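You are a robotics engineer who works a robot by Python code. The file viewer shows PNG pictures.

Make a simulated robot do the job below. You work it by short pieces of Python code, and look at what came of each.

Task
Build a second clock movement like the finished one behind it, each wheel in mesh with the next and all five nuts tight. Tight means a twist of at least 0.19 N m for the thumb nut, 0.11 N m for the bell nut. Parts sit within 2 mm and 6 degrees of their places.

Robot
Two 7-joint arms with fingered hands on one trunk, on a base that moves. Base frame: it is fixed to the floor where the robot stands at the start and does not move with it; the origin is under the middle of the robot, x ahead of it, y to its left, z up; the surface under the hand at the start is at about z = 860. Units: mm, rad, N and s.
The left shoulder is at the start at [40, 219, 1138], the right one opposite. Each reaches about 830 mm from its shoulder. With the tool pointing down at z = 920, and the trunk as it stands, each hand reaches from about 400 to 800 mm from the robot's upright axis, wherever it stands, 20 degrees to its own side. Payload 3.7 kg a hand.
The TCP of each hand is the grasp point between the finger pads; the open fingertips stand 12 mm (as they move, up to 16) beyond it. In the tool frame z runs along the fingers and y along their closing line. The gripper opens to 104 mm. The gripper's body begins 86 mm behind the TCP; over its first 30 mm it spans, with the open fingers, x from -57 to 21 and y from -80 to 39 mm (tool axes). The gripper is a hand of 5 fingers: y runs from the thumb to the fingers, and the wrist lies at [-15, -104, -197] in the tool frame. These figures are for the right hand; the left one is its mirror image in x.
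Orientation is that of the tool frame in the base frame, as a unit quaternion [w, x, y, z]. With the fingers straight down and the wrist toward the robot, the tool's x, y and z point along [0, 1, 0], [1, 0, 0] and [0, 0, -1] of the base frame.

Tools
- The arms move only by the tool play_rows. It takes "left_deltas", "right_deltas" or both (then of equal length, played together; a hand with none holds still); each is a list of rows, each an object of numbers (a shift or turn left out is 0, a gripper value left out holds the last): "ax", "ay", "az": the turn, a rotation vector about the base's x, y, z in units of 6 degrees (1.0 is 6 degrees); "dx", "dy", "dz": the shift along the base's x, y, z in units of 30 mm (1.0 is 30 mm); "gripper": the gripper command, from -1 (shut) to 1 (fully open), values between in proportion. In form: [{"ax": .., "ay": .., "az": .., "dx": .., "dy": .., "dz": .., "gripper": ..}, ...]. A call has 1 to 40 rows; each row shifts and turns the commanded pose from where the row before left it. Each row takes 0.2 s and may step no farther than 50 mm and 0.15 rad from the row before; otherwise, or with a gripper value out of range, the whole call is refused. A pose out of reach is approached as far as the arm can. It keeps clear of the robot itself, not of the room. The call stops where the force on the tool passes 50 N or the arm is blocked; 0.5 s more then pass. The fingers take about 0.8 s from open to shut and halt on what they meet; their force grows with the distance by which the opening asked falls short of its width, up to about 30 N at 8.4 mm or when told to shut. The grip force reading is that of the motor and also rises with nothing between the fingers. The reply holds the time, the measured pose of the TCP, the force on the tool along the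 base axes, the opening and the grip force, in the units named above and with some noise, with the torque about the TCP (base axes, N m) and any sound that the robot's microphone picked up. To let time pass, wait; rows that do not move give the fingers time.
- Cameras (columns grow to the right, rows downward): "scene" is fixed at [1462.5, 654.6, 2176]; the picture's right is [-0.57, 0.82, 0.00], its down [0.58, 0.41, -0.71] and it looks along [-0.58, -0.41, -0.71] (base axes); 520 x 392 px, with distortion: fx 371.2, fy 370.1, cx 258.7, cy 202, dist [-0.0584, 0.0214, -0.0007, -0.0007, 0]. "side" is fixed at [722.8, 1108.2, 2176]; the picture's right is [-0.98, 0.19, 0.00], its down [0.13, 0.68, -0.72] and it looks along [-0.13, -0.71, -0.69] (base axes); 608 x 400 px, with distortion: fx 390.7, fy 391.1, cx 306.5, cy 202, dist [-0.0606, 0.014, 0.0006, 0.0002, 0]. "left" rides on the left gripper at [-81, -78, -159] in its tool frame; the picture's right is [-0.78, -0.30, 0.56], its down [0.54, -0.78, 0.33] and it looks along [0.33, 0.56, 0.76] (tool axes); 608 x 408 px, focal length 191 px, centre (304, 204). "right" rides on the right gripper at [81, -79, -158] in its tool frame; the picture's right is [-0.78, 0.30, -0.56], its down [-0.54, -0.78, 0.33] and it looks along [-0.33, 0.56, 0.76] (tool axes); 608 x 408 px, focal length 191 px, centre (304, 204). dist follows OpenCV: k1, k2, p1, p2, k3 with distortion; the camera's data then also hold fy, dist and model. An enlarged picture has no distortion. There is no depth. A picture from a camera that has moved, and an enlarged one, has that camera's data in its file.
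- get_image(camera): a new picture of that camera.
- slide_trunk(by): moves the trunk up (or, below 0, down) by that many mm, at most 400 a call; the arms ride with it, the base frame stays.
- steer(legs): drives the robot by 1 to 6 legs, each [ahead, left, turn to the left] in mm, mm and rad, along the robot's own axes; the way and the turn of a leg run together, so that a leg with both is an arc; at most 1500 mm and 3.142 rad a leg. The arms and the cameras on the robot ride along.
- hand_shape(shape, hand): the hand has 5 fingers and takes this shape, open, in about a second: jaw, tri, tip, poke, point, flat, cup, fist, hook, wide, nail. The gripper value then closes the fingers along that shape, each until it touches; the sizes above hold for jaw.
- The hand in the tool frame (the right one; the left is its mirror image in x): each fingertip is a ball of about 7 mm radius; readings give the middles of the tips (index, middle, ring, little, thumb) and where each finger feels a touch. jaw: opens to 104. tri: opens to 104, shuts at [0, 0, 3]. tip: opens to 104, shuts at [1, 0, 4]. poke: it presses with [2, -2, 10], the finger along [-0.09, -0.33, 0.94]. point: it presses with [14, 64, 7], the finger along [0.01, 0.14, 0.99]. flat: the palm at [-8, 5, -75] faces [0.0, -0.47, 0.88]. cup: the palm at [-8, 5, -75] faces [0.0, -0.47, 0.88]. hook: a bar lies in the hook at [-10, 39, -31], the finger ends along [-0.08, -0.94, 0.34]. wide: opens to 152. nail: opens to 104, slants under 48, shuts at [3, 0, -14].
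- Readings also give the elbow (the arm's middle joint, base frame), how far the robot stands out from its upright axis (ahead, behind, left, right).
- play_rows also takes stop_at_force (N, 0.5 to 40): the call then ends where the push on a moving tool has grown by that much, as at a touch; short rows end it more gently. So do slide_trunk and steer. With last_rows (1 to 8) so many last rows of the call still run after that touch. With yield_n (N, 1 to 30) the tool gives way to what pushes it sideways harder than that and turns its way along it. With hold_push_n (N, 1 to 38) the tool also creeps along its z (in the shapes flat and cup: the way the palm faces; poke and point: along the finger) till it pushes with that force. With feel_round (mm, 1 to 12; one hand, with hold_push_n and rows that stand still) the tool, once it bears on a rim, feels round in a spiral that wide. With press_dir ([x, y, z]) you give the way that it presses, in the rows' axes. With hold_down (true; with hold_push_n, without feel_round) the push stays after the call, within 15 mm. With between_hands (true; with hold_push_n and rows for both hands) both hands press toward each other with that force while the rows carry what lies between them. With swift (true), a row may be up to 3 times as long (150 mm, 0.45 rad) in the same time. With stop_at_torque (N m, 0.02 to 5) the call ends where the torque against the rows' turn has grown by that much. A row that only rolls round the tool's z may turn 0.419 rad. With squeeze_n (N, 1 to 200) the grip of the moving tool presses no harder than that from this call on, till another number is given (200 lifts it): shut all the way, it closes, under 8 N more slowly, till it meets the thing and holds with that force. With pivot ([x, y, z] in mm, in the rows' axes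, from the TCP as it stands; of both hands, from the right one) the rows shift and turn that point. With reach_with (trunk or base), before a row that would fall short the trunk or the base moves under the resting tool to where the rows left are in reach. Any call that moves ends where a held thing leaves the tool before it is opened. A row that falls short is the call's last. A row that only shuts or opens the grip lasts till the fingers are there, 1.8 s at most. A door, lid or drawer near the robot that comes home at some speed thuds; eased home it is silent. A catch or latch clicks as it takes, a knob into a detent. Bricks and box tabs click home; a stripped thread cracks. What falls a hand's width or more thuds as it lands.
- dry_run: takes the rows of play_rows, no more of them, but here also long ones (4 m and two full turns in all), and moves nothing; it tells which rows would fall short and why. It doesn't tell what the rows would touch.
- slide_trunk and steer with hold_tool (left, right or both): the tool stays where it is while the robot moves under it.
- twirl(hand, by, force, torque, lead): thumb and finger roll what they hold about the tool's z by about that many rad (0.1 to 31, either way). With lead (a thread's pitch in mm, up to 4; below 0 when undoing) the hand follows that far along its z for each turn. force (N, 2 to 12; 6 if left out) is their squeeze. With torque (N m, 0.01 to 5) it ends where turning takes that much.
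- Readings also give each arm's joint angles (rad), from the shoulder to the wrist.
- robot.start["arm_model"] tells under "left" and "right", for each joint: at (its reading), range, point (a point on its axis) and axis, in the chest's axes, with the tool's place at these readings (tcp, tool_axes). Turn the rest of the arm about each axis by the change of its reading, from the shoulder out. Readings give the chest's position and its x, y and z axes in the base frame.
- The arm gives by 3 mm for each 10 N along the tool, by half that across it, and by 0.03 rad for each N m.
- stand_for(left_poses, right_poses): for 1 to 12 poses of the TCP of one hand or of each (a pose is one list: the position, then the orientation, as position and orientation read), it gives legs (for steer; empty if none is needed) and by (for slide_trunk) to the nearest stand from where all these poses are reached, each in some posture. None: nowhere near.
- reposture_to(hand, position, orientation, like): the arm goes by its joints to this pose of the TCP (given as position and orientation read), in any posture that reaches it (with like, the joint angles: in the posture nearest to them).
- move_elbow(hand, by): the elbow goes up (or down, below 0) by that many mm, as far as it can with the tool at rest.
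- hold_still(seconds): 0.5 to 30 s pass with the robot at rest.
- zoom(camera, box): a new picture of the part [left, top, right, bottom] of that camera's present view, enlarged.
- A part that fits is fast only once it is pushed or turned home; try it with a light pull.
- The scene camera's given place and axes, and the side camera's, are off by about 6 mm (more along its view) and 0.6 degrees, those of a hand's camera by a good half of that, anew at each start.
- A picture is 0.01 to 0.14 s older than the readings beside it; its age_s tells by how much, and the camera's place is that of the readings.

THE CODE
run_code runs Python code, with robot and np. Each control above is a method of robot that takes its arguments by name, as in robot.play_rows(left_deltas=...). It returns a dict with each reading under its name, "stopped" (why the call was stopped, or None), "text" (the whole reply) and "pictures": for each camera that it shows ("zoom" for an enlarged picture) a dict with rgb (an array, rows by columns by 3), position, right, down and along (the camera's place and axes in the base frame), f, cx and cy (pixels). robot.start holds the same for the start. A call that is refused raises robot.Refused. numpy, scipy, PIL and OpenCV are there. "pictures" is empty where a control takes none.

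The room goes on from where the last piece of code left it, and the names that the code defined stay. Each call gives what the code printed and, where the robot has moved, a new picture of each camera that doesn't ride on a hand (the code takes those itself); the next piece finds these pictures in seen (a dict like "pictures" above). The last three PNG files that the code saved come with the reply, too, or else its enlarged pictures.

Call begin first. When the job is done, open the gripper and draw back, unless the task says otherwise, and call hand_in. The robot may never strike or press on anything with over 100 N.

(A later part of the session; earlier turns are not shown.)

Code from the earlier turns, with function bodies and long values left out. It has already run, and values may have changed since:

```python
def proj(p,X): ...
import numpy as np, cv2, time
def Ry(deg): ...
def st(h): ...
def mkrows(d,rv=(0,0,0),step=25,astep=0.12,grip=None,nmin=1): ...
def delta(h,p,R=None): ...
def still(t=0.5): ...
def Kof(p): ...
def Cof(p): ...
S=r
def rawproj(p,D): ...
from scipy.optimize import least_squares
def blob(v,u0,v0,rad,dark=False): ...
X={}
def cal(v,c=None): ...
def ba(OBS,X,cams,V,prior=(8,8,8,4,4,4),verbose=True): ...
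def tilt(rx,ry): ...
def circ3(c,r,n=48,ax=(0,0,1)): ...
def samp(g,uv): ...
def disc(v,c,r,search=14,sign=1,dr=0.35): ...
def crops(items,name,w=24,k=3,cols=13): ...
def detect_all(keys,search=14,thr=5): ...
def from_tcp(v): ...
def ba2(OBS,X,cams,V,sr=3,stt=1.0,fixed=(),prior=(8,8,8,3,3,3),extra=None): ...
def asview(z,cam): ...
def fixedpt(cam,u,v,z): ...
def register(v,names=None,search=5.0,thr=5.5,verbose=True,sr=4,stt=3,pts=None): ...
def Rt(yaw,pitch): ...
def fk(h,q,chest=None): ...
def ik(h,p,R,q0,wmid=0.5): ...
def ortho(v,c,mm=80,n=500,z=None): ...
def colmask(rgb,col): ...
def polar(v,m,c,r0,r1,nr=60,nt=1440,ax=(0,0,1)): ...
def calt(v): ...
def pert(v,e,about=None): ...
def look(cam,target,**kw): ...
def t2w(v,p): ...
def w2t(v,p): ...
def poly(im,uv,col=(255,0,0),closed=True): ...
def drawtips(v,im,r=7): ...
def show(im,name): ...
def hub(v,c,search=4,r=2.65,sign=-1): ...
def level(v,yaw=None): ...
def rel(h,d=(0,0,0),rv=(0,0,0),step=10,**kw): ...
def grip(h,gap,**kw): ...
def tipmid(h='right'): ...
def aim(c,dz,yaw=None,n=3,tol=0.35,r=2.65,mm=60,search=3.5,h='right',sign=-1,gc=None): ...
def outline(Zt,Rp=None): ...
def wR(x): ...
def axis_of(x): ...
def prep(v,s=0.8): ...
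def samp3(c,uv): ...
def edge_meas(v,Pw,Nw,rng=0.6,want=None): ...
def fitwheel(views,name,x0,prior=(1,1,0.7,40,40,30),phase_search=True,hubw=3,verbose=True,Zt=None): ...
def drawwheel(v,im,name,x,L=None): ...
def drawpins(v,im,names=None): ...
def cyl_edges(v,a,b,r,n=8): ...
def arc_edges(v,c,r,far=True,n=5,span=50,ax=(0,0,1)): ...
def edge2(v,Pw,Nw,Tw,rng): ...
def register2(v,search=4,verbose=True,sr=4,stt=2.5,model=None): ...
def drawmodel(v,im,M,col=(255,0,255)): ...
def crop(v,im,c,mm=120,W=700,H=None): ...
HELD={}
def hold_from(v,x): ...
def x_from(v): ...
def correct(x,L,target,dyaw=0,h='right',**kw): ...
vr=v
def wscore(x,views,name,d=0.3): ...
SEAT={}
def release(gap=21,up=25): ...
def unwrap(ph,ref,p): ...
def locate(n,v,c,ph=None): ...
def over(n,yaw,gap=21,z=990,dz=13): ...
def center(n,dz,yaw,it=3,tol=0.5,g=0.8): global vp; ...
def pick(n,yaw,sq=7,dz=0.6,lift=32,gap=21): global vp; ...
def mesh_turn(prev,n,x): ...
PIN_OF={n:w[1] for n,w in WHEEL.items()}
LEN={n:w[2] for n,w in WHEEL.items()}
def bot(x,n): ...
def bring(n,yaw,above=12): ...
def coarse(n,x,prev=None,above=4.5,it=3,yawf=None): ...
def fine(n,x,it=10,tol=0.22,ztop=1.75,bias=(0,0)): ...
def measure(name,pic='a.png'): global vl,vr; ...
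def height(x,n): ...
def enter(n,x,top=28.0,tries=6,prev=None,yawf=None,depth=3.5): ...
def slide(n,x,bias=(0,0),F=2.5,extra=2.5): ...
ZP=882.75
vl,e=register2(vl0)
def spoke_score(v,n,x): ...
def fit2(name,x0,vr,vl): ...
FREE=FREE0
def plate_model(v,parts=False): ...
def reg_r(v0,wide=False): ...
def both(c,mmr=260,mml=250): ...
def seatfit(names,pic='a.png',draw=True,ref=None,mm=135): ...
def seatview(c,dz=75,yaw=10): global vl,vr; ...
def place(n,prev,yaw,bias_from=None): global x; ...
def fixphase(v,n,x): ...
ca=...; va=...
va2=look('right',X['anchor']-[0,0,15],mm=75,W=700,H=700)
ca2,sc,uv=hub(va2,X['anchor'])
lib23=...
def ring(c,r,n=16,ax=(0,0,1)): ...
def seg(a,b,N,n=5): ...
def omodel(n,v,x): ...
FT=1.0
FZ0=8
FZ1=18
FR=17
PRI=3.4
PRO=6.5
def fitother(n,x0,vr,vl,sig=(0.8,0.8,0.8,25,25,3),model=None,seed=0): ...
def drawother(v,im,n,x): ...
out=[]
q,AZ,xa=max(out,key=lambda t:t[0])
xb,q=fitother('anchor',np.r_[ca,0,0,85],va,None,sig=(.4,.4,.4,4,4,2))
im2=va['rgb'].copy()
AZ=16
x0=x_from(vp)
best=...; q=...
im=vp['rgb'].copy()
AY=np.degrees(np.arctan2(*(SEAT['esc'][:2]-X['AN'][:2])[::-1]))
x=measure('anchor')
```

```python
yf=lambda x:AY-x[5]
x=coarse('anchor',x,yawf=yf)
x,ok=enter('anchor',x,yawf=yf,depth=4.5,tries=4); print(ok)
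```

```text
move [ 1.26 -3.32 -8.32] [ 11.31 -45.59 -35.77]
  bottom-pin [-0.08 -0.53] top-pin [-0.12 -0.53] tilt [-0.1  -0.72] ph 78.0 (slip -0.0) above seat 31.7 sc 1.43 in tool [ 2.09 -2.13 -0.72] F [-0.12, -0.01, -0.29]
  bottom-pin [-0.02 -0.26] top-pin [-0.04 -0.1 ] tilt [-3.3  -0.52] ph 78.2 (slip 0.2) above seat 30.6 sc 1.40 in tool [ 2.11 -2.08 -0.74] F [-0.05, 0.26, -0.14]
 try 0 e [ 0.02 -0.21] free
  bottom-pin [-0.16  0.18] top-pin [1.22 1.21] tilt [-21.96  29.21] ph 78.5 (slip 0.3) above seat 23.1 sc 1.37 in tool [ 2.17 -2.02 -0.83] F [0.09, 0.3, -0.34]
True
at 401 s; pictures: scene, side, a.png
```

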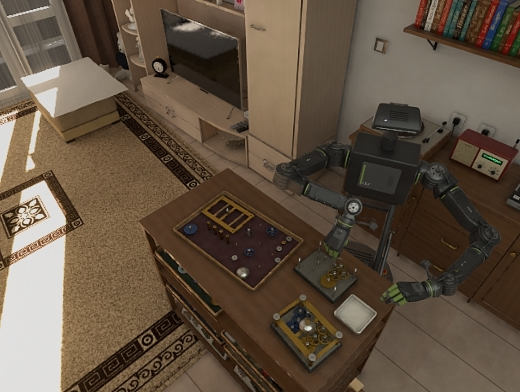

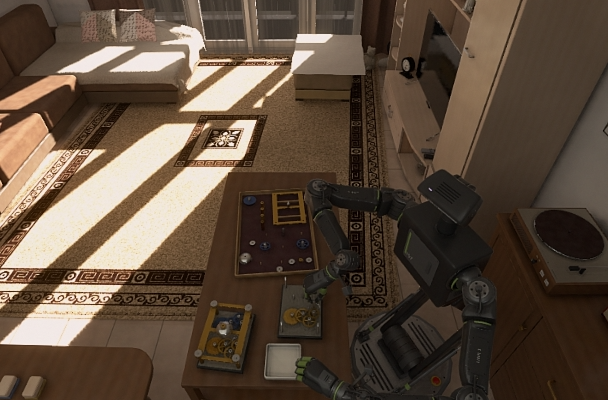

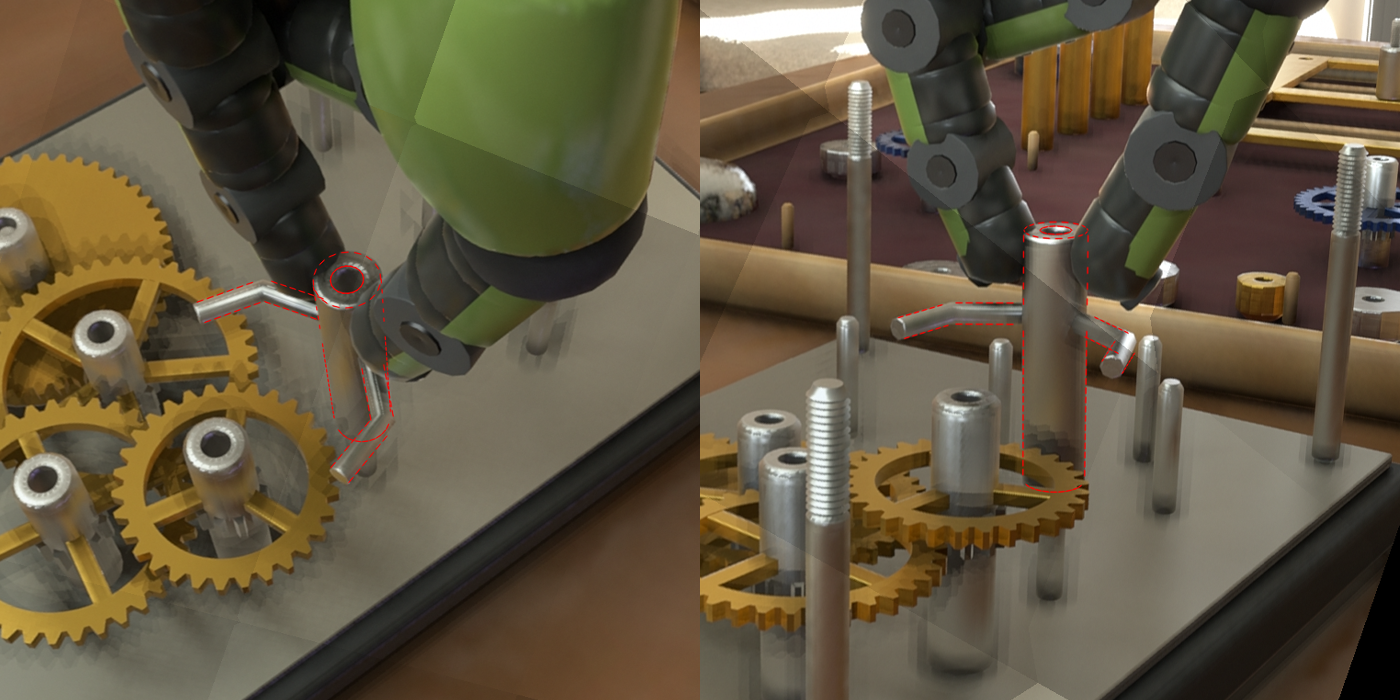

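```python
x=slide('anchor',x,extra=-7)
dy=AY-x[5]; print(dy)
if abs(dy)>1: rel('right',[0,0,0],[0,0,np.radians(dy)]); still(); x=measure('anchor')
x=slide('anchor',x,extra=2,F=2)
```

```text
slide free [-0.3, 1.1, 0.2]
  bottom-pin [-0.21  0.59] top-pin [-0.3  -0.93] tilt [32.3  -1.93] ph 78.1 (slip -0.4) above seat 7.6 sc 1.30 in tool [ 2.2  -2.06 -0.78] F [0.13, 1.25, 0.39]
-0.3043600720152426
 slide stopped [0.3, -1.1, 0.6]
  bottom-pin [-0.73  0.51] top-pin [-0.13  0.71] tilt [-4.3 12.7] ph 78.8 (slip 0.7) above seat 0.6 sc 1.25 in tool [ 2.08 -2.28 -1.51] F [-0.18, -0.32, 0.14]
at 409 s; pictures: scene, side, a.png
```

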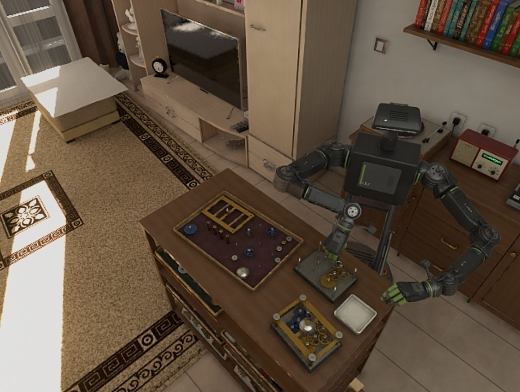

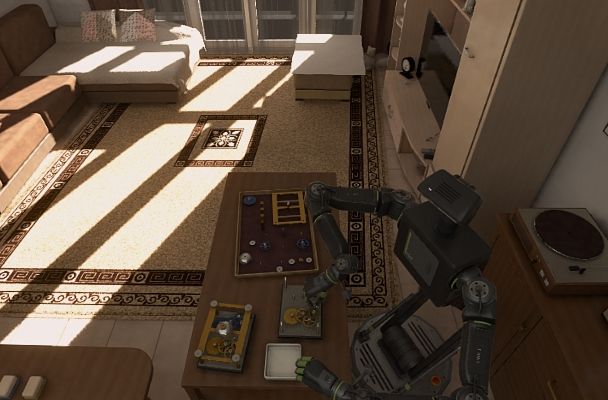

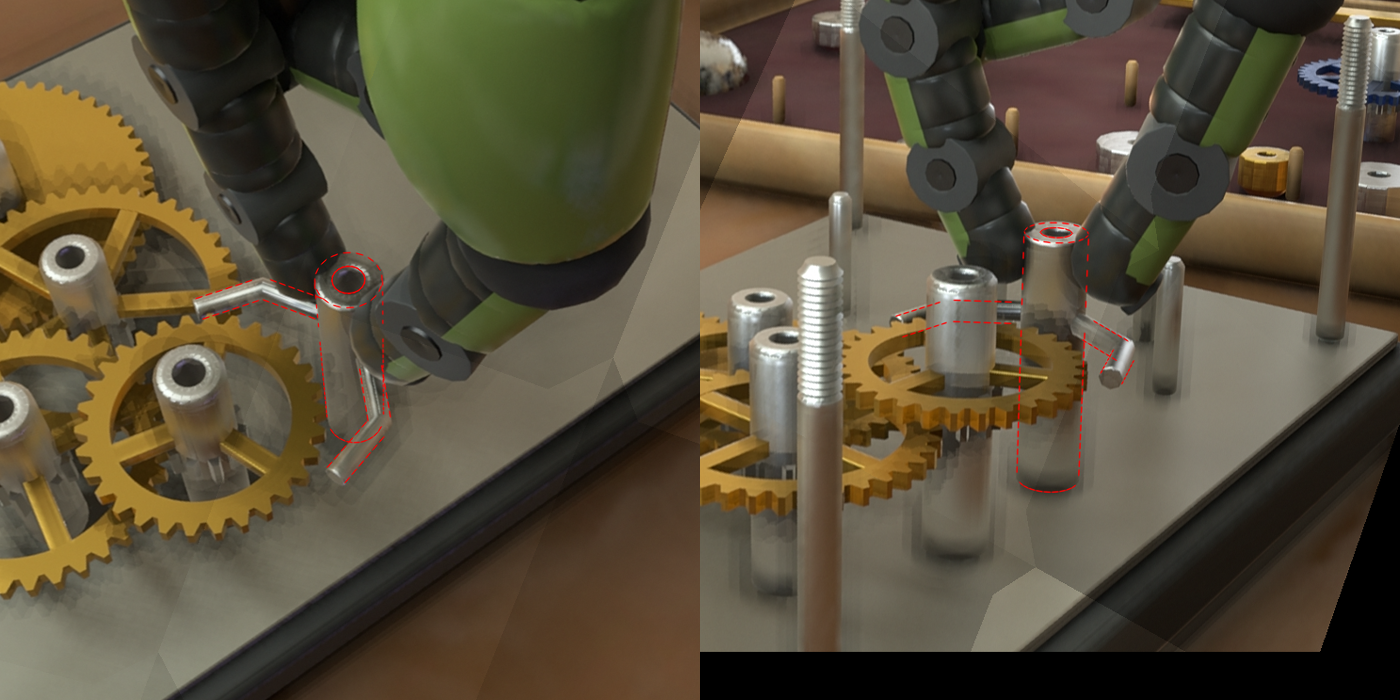

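```python
FREE.discard('AN'); xh=x
release(gap=18); seatview(x[:3]); seatfit(['brassB','brass5','brass4','esc'],pic='b.png',mm=150)
def seatother(n,ph,pic='a.png',mm=100,sig=(.4,.4,.4,8,8,4)):
    x0=np.r_[X[PIN_OF[n]][:2],ZP+LEN[n],0,0,ph]; x,q=fitother(n,x0,vr,vl,sig=sig); SEAT[n]=x; print(n,'top-place',x[:3]-x0[:3],'tilt',x[3:5],'yaw %.1f'%x[5],'sc %.2f'%q)
    ims=[]
    for w in(vr,vl):
        im=w['rgb'].copy();drawother(w,im,n,x);ims.append(crop(w,im,x[:3]-[0,0,20],mm))
    show(np.hstack(ims),pic)
seatother('anchor',77.6)
```

```text
brassB top-place [ 0.02 -0.25 -0.44] tilt [ 1.61 -2.  ] phase 2.75 score 1.17
brass5 top-place [-0.26 -0.04 -0.24] tilt [-0.84  0.75] phase 85.23 score 0.84
brass4 top-place [-0.01 -0.12 -0.14] tilt [-0.06  0.5 ] phase 73.32 score 1.25
esc top-place [-0.19 -0.29 -0.12] tilt [0.96 0.9 ] phase 71.22 score 1.47
  mesh brassB brass5 -2.1
  mesh brass5 brass4 -3.1
  mesh brass4 esc 1.0
anchor top-place [-0.17 -0.27 -0.3 ] tilt [4.72 4.2 ] yaw 78.6 sc 1.44
at 417 s; pictures: scene, side, b.png, a.png
```

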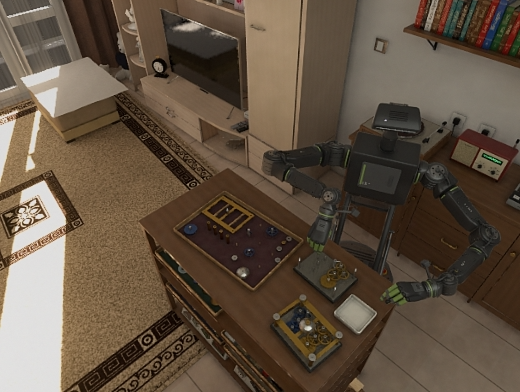

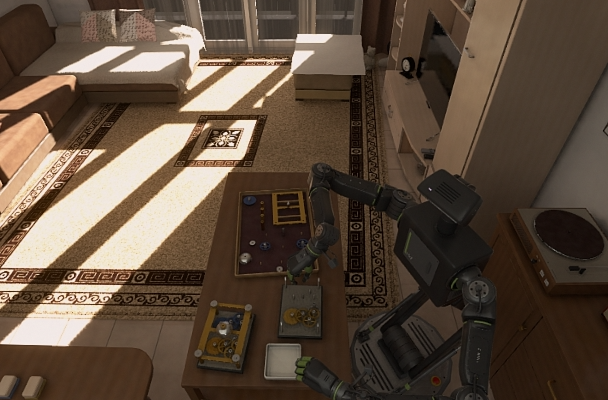

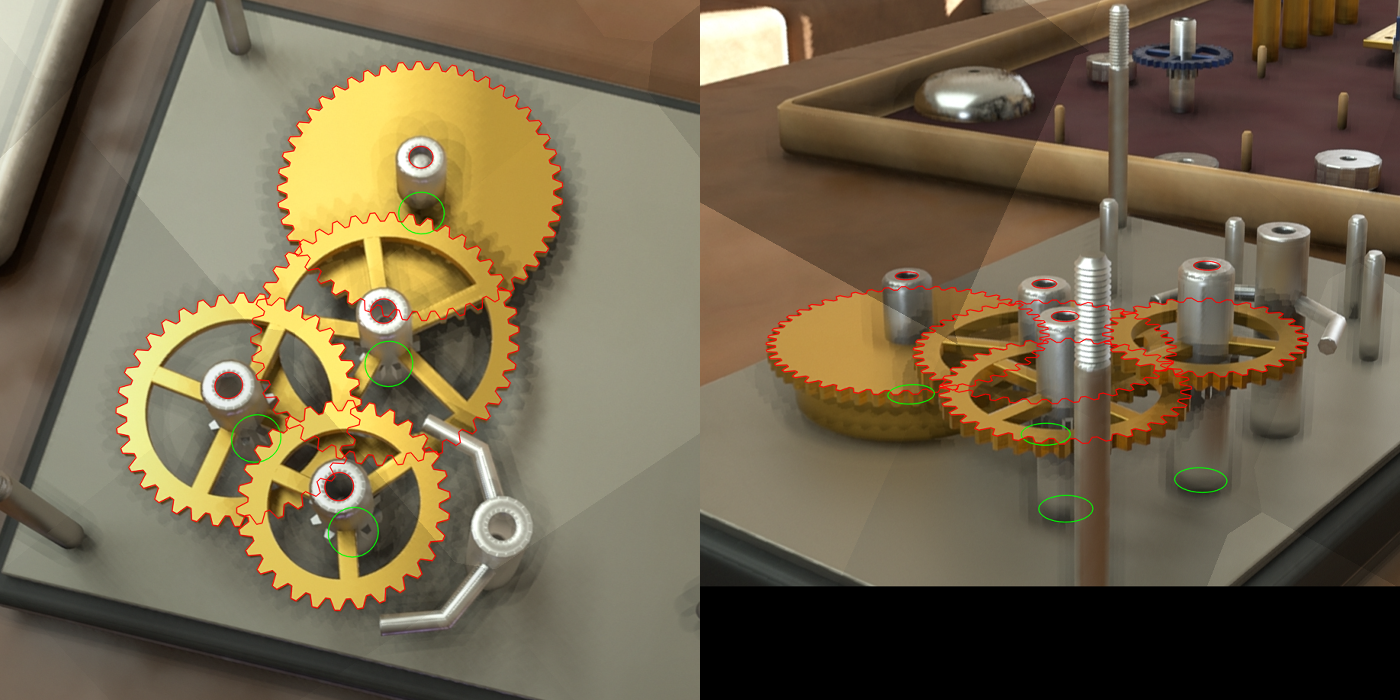

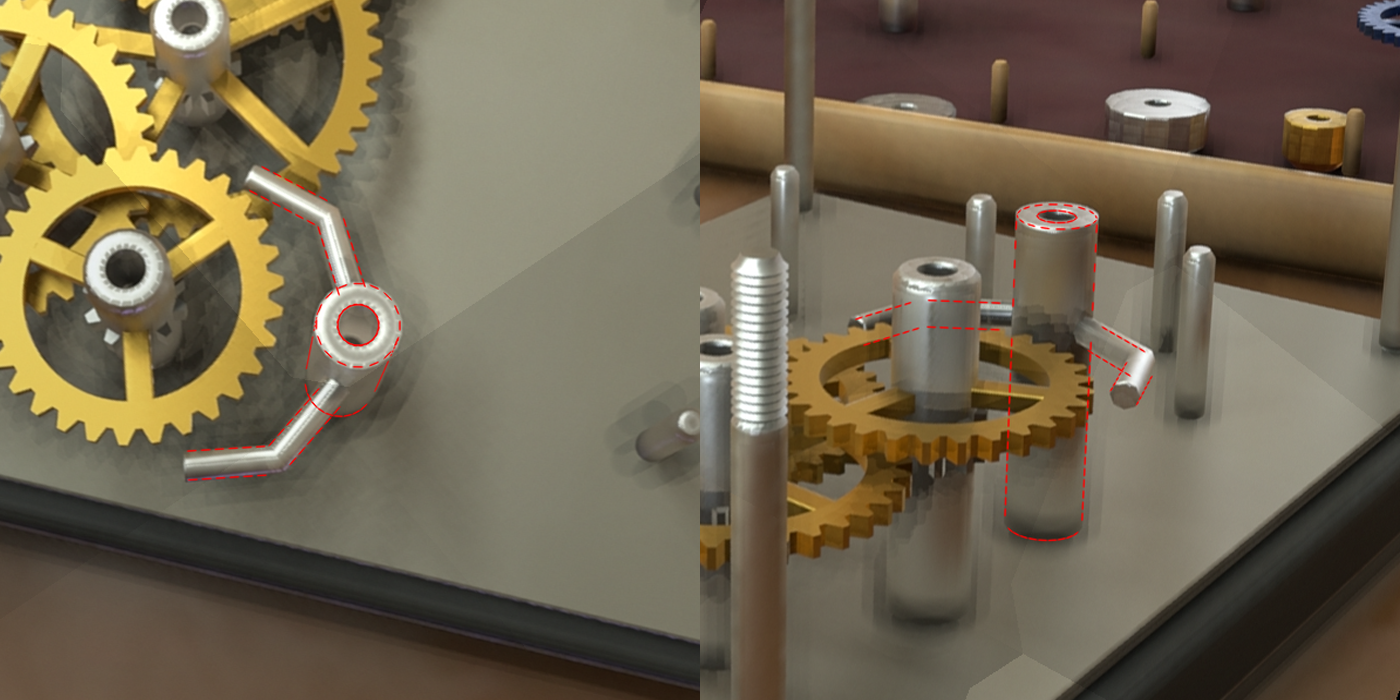

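```python
still(); st('right'); st('left'); print(S['right_joint angles'], S['robot x, y, heading'])
c=X['blueB']
for yw in (-45,-35,-25,-15):
    d1,r1=delta('right',[c[0],c[1],990],Ry(yw))
    print(yw,robot.dry_run(right_deltas=mkrows(d1,r1,45,0.14)+mkrows([0,0,c[2]-2-990],step=30))['text'].split('\n')[0])
```

```text
right p [ 599.   315.  1005.8] yaw 9.5 zaxis [-0.005, 0.004, -1.0] F [0.0, -0.14, -0.19] T [-0.02, -0.02, 0.0] gap 18.1 gf 0.0 t 417.0
left p [644.3 610.  974.7] yaw -45.1 zaxis [0.502, -0.493, -0.711] F [-0.21, -0.17, -0.03] T [-0.02, -0.02, -0.01] gap 21.5 gf 0.0 t 417.0
[1.84, 0.768, -1.669, 2.03, -1.991, 1.422, -1.758] [88.2, 335.7, 0.244]
-45 every row is in reach
-35 every row is in reach
-25 right hand would fall short: row 14 (row 14: joint 7 at its end (1 is at the shoulder); short by 9.0 mm and 0.0 rad; another posture of the arm reaches the last pose; with reach_with the robot looks for a place from which the rows are in reach)
-15 right hand would fall short: row 13, 14 (row 13: joint 7 at its end (1 is at the shoulder); short by 31.0 mm and 0.017 rad; another posture of the arm reaches the last pose; with reach_with the robot looks for a place from which the rows are in reach)
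at 417 s; pictures: scene, side
```

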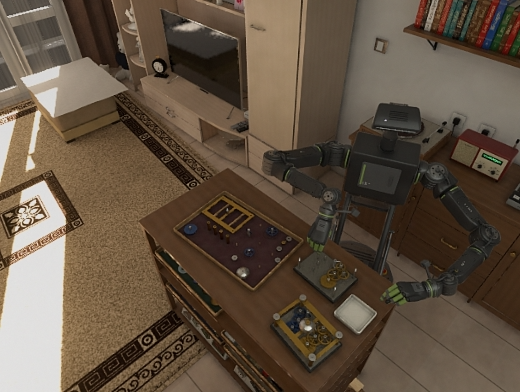

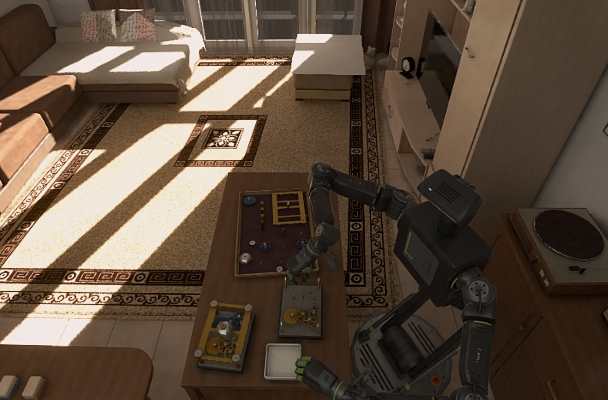

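```python
X['blueB'][2]=895.5
x=pick('blueB',-40,sq=8)
print(x,S['right_joint angles'])
```

```text
center [ 744.18 -268.98  895.37    0.67    0.75   91.3 ] sc 7.7 d [-2.   -1.52 -7.03] rv [ 3.68 -0.57  0.42]
  center [ 742.95 -268.46  895.74    1.29    2.06   91.2 ] sc 7.2 d [-0.04 -0.67 -0.46] rv [ 1.96 -0.42  2.21]
  center [ 742.95 -268.46  895.74    1.38    2.07   91.2 ] sc 7.2 d [ -0.04  -0.67 -11.86] rv [ 1.96 -0.42  2.21]
  center [ 743.5  -269.25  896.11    1.6     0.14   91.19] sc 7.0 d [ 0.74  0.3  -0.18] rv [1.69 2.08 1.62]
  center [ 744.39 -269.73  896.24    0.37    1.83   91.18] sc 6.9 d [-0.04  0.34  0.71] rv [2.99 0.49 2.35]
  touch [[0.9, 6.1, 3.5], None, None, None, [-0.4, -4.9, 3.0]]
right p [ 743.6 -268.9  929.3] yaw -40.1 zaxis [0.003, -0.003, -1.0] F [0.2, -0.12, -1.61] T [0.0, -0.02, 0.01] gap 5.0 gf 7.7 t 436.2
fit blueB [ 744.15 -268.51  928.43    4.81    5.82   93.06] n [208, 15] med 0.03 score 0.72
  moved in hand [ 0.66  0.53 -0.1   5.23  5.05  1.81]
[ 744.15 -268.51  928.43    4.81    5.82   93.06] [1.583, 1.223, -1.655, 0.723, -1.841, 0.949, -2.585]
at 436 s; pictures: scene, side, a.png
```

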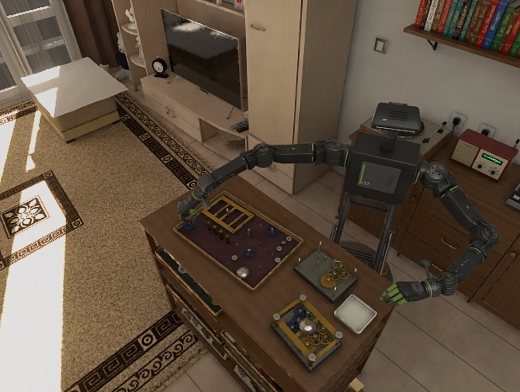

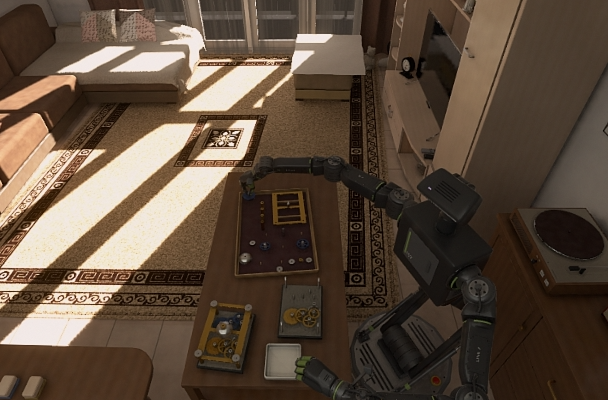

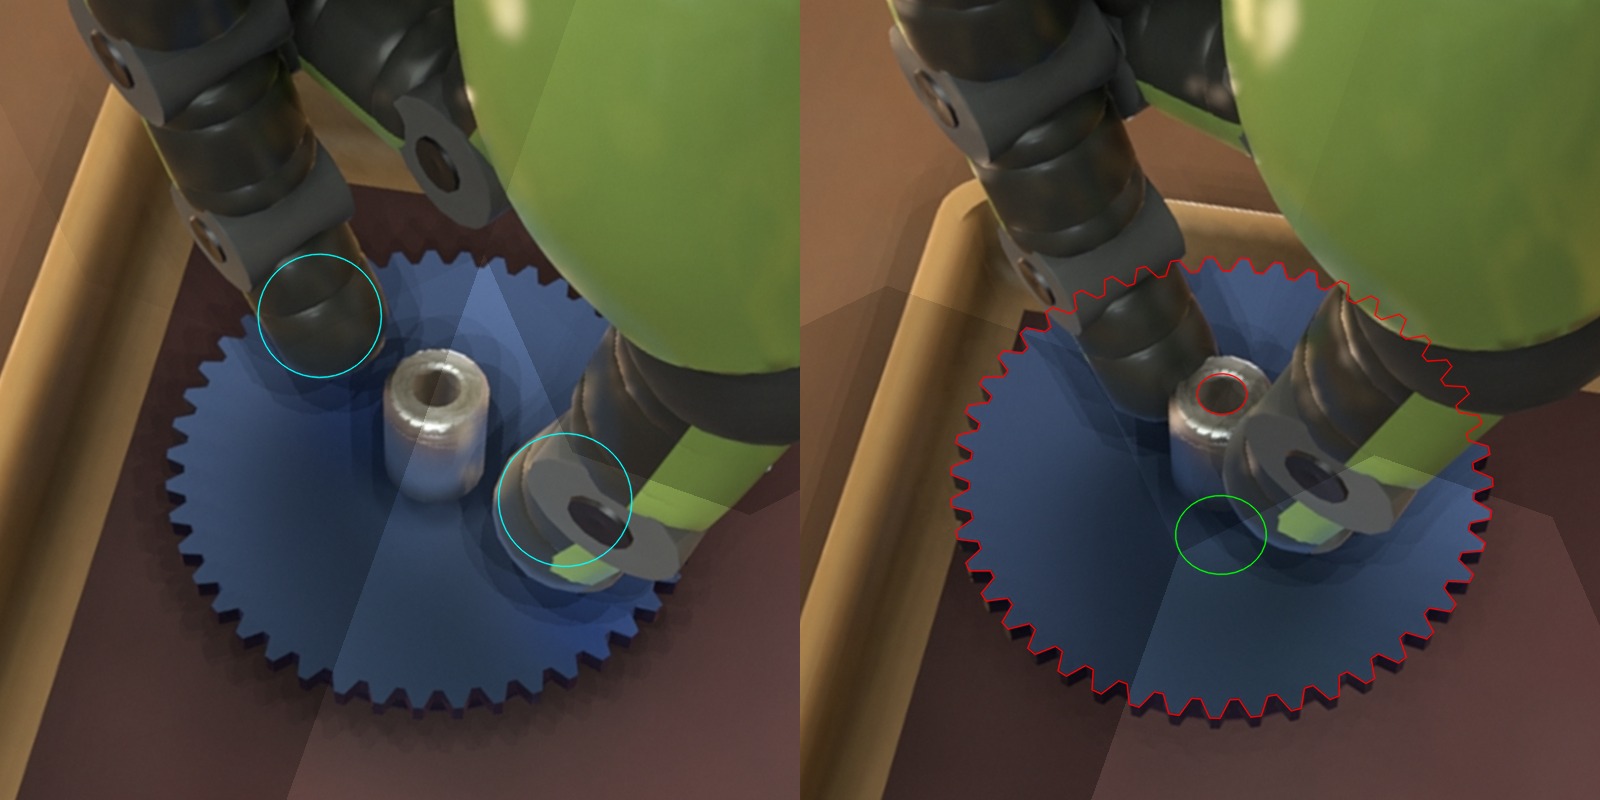

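```python
ok=place('blueB',None,35); st('right')
```

```text
bottom-pin [-0.45  2.31] top-pin [-0.22  2.41] tilt [-3.43  7.73] ph 169.6 (slip 1.2) above seat 38.9 sc 0.59 in tool [ 1.35 -0.25  0.67] F [0.03, 0.31, -1.36]
  move [ 0.21 -2.41 -7.25] [ 3.43 -7.73  0.  ]
  bottom-pin [ 0.26 -0.07] top-pin [0.21 0.06] tilt [-4.06 -1.53] ph 169.5 (slip -0.0) above seat 31.3 sc 0.64 in tool [ 1.33 -0.26  0.69] F [0.34, 0.31, -1.5]
  bottom-pin [0.08 0.41] top-pin [0.14 0.34] tilt [2.15 2.  ] ph 169.6 (slip 0.1) above seat 30.3 sc 0.61 in tool [ 1.28 -0.27  0.72] F [0.08, -0.17, -1.4]
 try 0 e [0.01 0.27] free
  bottom-pin [-0.3  -0.19] top-pin [-0.32 -0.87] tilt [22.81 -0.69] ph 169.5 (slip -0.1) above seat 22.8 sc 0.61 in tool [ 1.31 -0.27  0.62] F [0.26, -0.35, -1.34]
entered True 
 slide stopped [-0.3, 0.2, -2.0]
  bottom-pin [-0.09 -0.28] top-pin [0.1 0.5] tilt [-26.11   6.36] ph 170.4 (slip 0.9) above seat 11.0 sc 0.70 in tool [ 1.24 -0.44  0.94] F [-0.7, -0.83, -1.43]

right p [622.8 307.3 924. ] yaw 35.1 zaxis [0.012, -0.004, -1.0] F [-0.7, -0.83, -1.43] T [-0.02, 0.01, 0.01] gap 3.8 gf 8.1 t 458.8
at 459 s; pictures: scene, side, a.png
```

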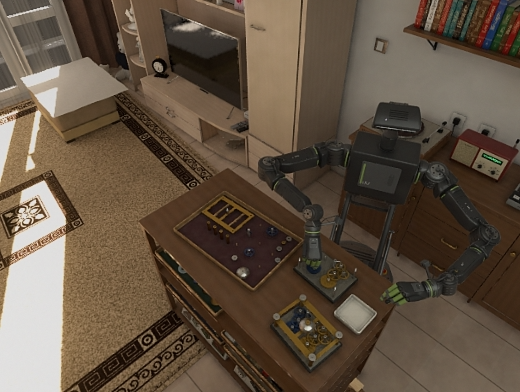

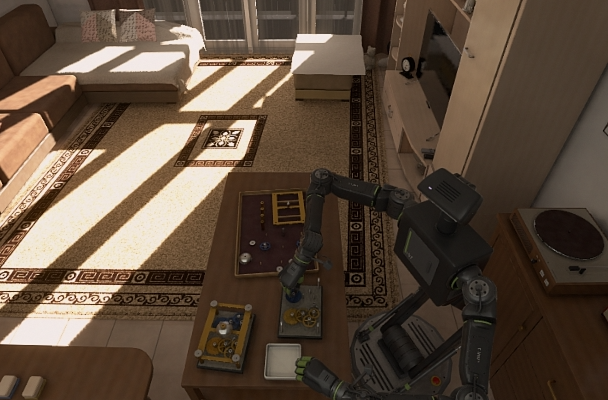

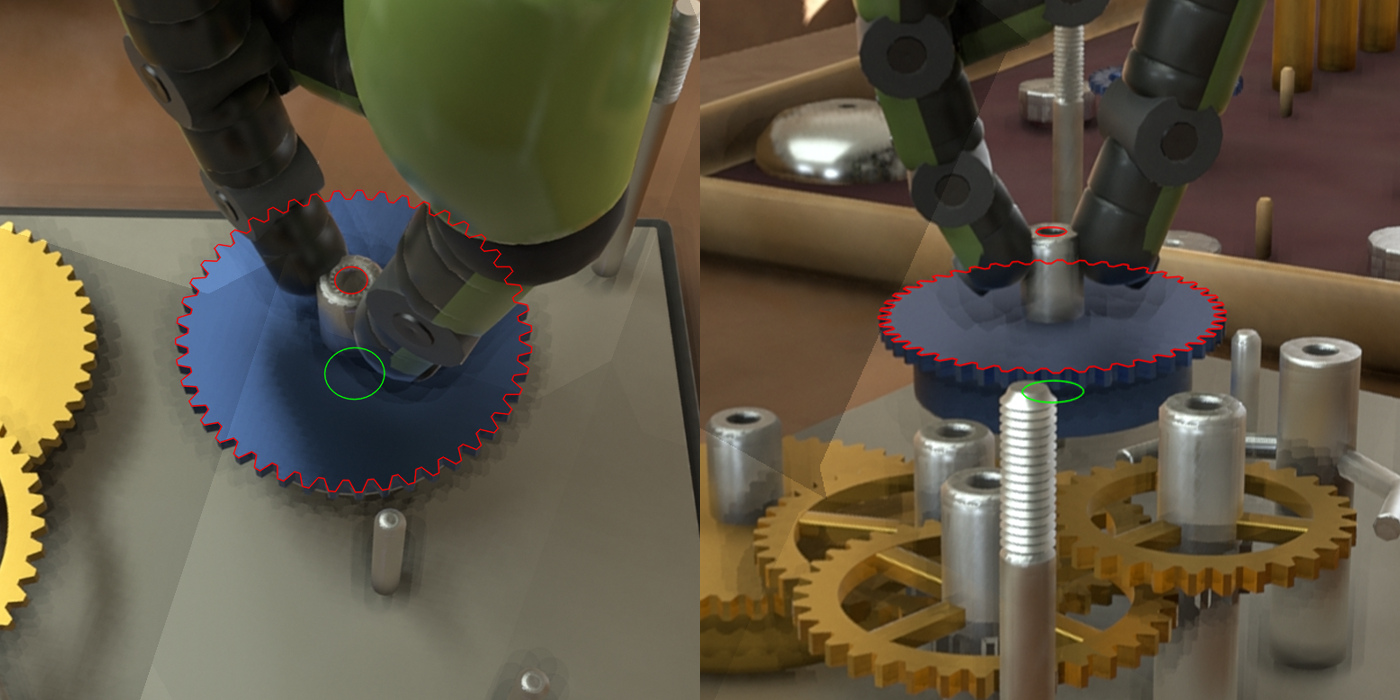

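```python
x=slide('blueB',x,bias=(0.2,0),F=3.5); st('right'); print(S.get('right_touch'))
```

```text
slide free [-0.1, -0.6, 1.3]
  bottom-pin [-0.42 -0.17] top-pin [-0.07  0.18] tilt [-11.66  11.7 ] ph 169.8 (slip -0.6) above seat -0.4 sc 0.68 in tool [ 0.88 -0.28 -0.63] F [-0.34, -0.5, 1.67]
right p [623.4 306.3 913.9] yaw 35.1 zaxis [0.012, -0.004, -1.0] F [-0.34, -0.5, 1.67] T [0.03, -0.01, 0.0] gap 7.4 gf 7.9 t 462.6
[[1.3, 6.0, 3.2], None, None, None, [-0.7, -5.4, 3.6]]
at 463 s; pictures: scene, side, a.png
```

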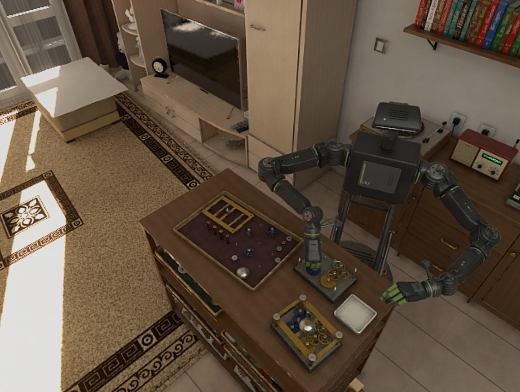

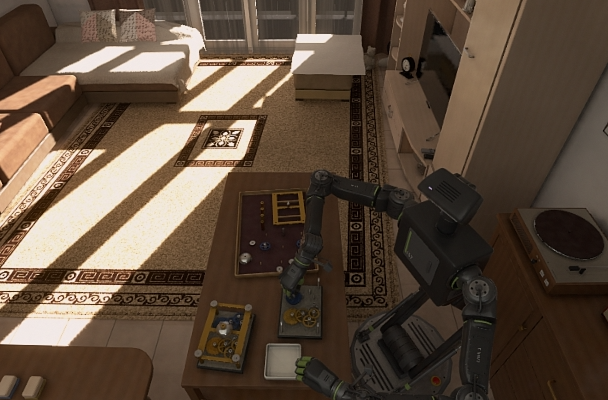

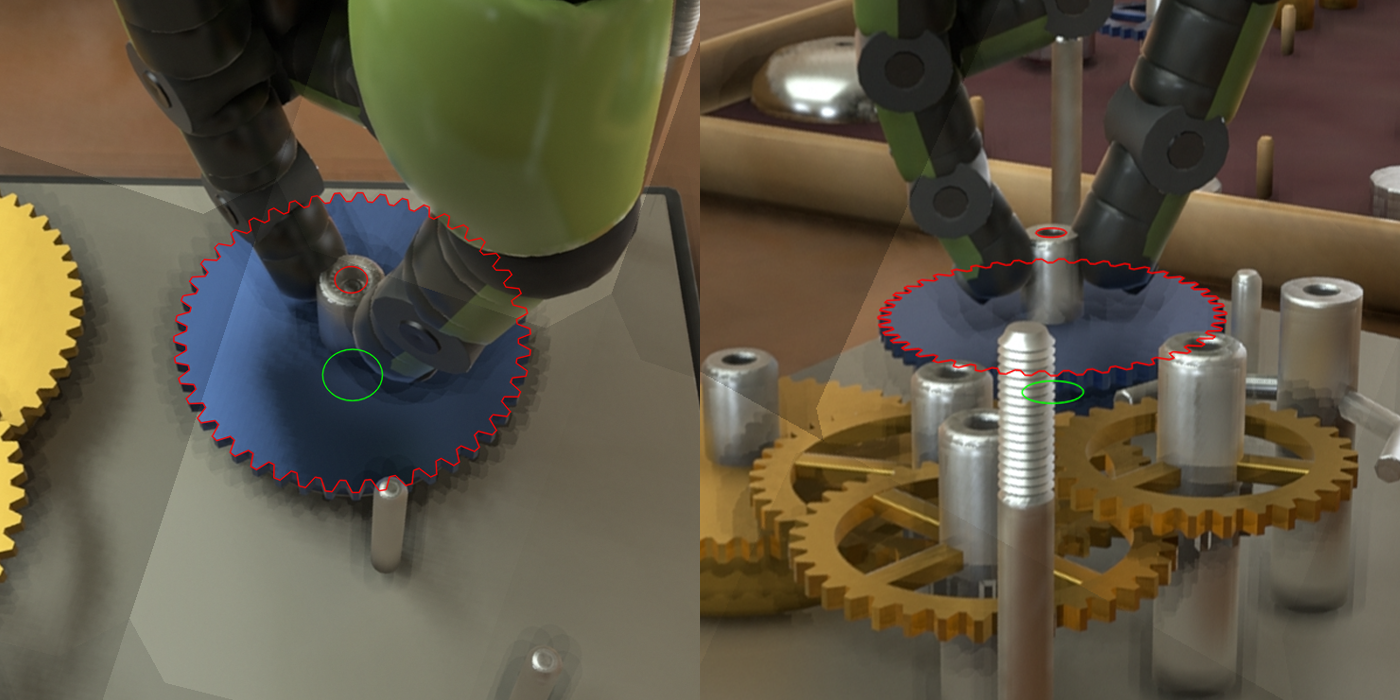

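```python
FREE.discard('B1'); xh=x
release(gap=19,up=45); seatview(x[:3]); seatfit(['blueB'],pic='b.png',ref=xh[5])
x=pick('blue6',5,sq=9); x=fixphase(vp,'blue6',x); hold_from(vp,x); dy=mesh_turn('blueB','blue6',x); print(x,dy)
```

```text
blueB top-place [-0.4  -0.18 -0.31] tilt [-1.95  1.42] phase 169.81 score 1.28
  center [540.88  49.19 901.39   1.11   1.79  88.03] sc 8.4 d [-0.34  1.61 -8.34] rv [-0.6  -4.81  0.29]
  center [540.28  47.75 901.73   0.8    0.81  87.93] sc 7.6 d [ 0.04 -1.36 -0.65] rv [-0.38 -3.36  1.75]
  center [540.28  47.75 901.73   1.1    0.67  87.94] sc 7.5 d [  0.03  -1.37 -12.04] rv [-0.38 -3.36  1.75]
  center [541.5   47.31 901.67  -0.29   0.32  87.94] sc 7.0 d [-0.55  0.61 -0.4 ] rv [ 0.17 -3.81  2.12]
  center [539.98  47.5  900.98  -0.51   1.81  88.02] sc 6.9 d [ 0.18 -0.11 -0.01] rv [ 0.82 -5.38  0.77]
  touch [[1.6, 5.4, 4.3], None, None, None, [0.1, -5.3, 2.4]]
right p [541.7  48.2 934.7] yaw 4.9 zaxis [-0.003, -0.0, -1.0] F [-0.1, 0.32, -0.64] T [0.03, 0.02, -0.02] gap 7.6 gf 8.8 t 486.8
fit blue6 [539.62  47.11 933.58   0.02  14.26  88.87] n [168, 18] med 0.03 score 0.71
  moved in hand [-0.97  0.14 -0.56  0.35 13.45  0.89]
[539.62  47.11 933.58   0.02  14.26  88.87] -13.215128278176053
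at 487 s; pictures: scene, side, b.png, a.png
```

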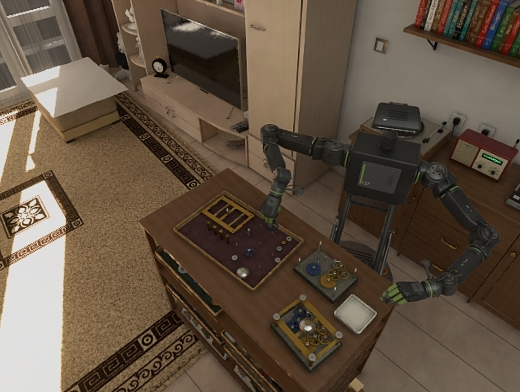

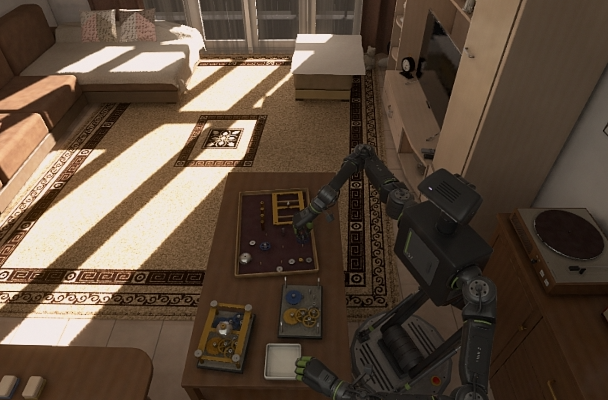

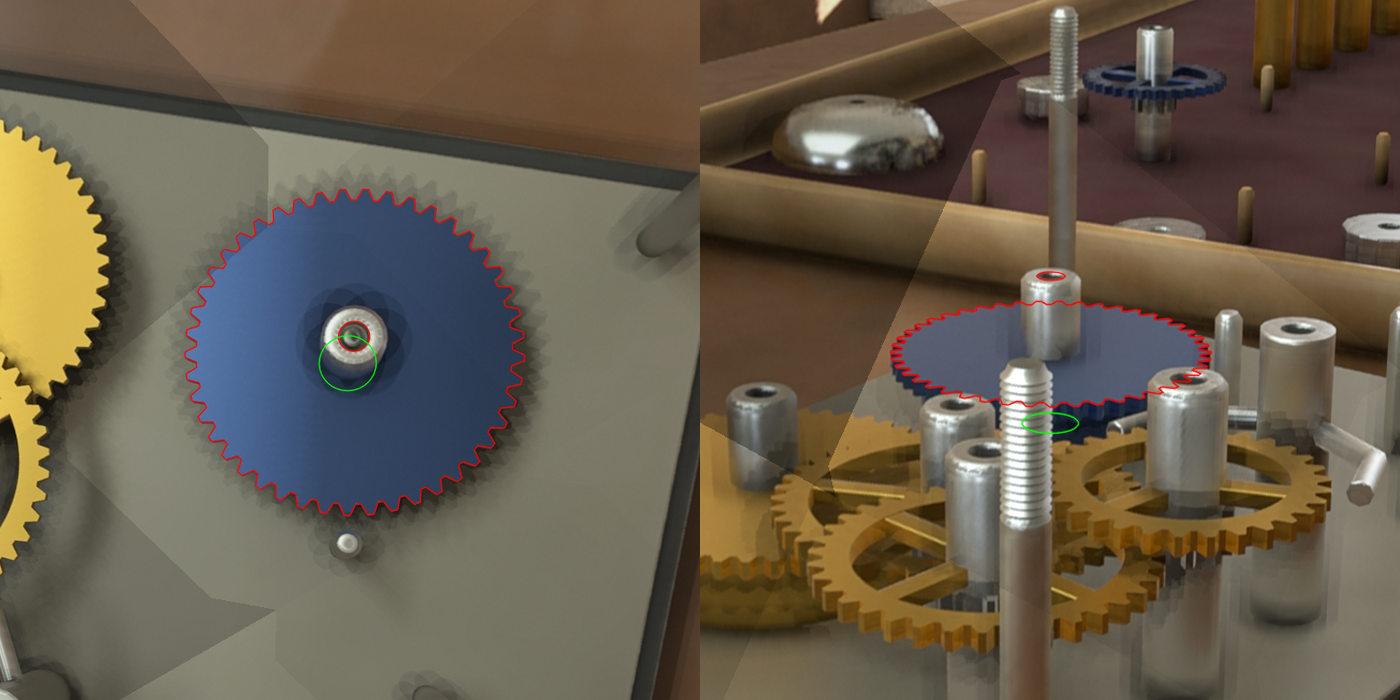

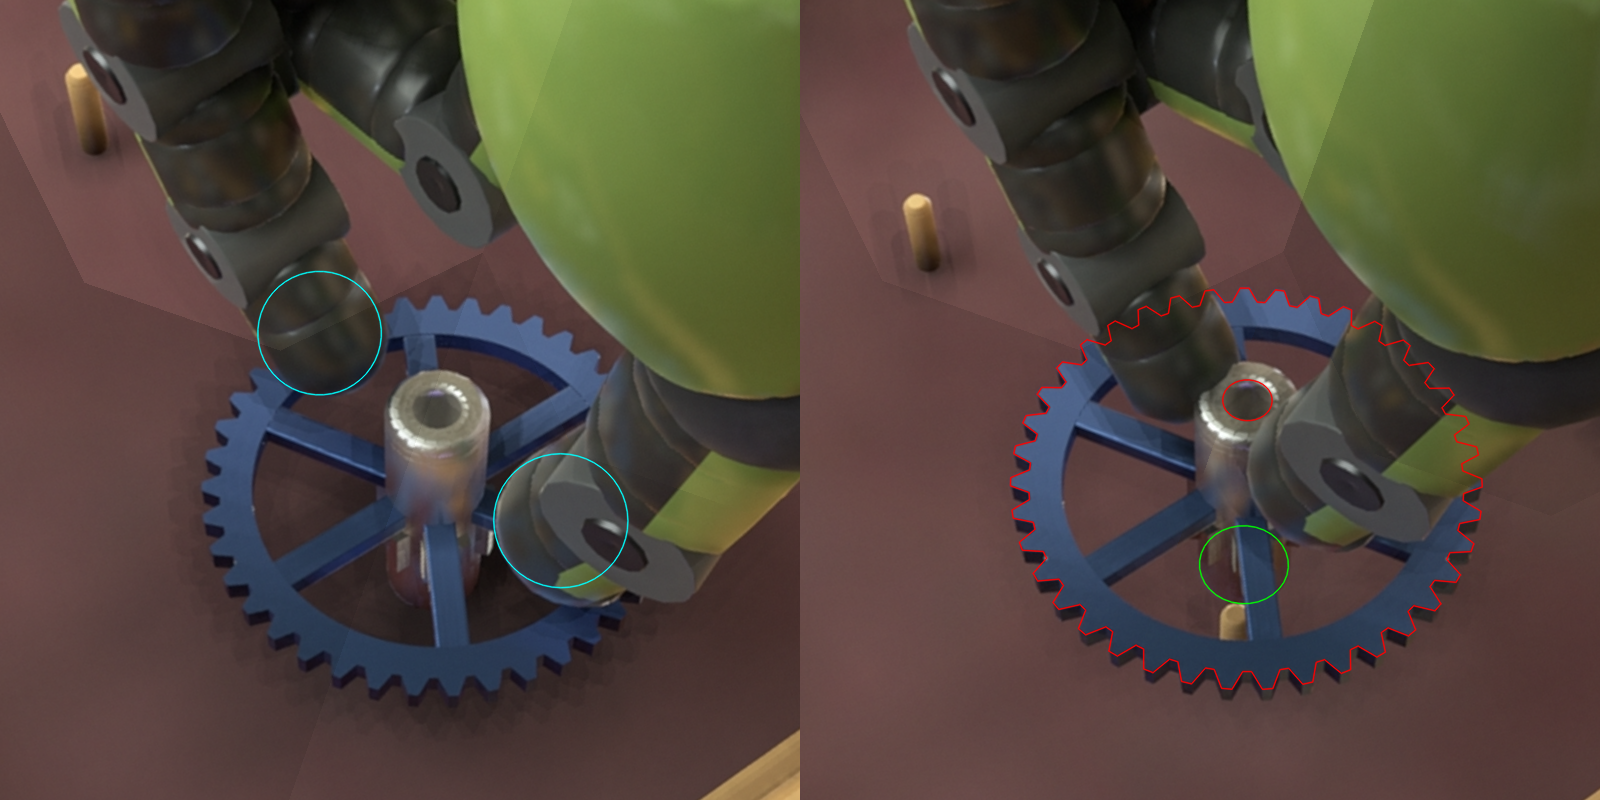

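```python
ok=place('blue6','blueB',5+dy); st('right')
```

```text
bottom-pin [-0.7  -0.09] top-pin [-0.2  -0.29] tilt [ 5.66 13.84] ph 75.7 (slip -0.2) above seat 38.1 sc 0.46 in tool [ 0.66 -1.15  1.08] F [0.06, 0.13, -0.82]
  move [ 0.19  0.3  -6.41] [ -5.66 -13.84   0.01]
  bottom-pin [-0.03 -0.56] top-pin [ 0.1  -0.24] tilt [-8.9   3.81] ph 75.7 (slip 0.0) above seat 31.5 sc 0.47 in tool [ 0.67 -1.18  1.05] F [0.28, -0.29, -0.47]
  bottom-pin [ 0.15 -0.5 ] top-pin [ 0.29 -0.19] tilt [-8.72  3.75] ph 75.7 (slip 0.0) above seat 31.3 sc 0.47 in tool [ 0.68 -1.16  1.06] F [0.08, -0.25, -0.32]
 try 0 e [ 0.09 -0.25] free
  bottom-pin [-0.   -0.25] top-pin [0.75 0.15] tilt [-11.15  20.79] ph 75.7 (slip -0.0) above seat 21.4 sc 0.48 in tool [ 0.64 -1.15  1.15] F [0.05, -0.16, -0.23]
entered True -0.02026783271632837
 slide stopped [-0.1, 0.0, 0.2]
  bottom-pin [-0.22 -0.06] top-pin [ 0.27 -0.23] tilt [ 4.63 13.78] ph 76.6 (slip 0.9) above seat -0.4 sc 0.40 in tool [ 0.78 -1.04  0.9 ] F [-0.26, -0.12, 1.01]
-0.9306991424195274
right p [586.9 308.6 919.8] yaw -8.1 zaxis [0.01, -0.015, -1.0] F [-0.26, -0.12, 1.01] T [-0.01, -0.03, -0.05] gap 7.8 gf 8.9 t 508.1
at 508 s; pictures: scene, side, a.png
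```

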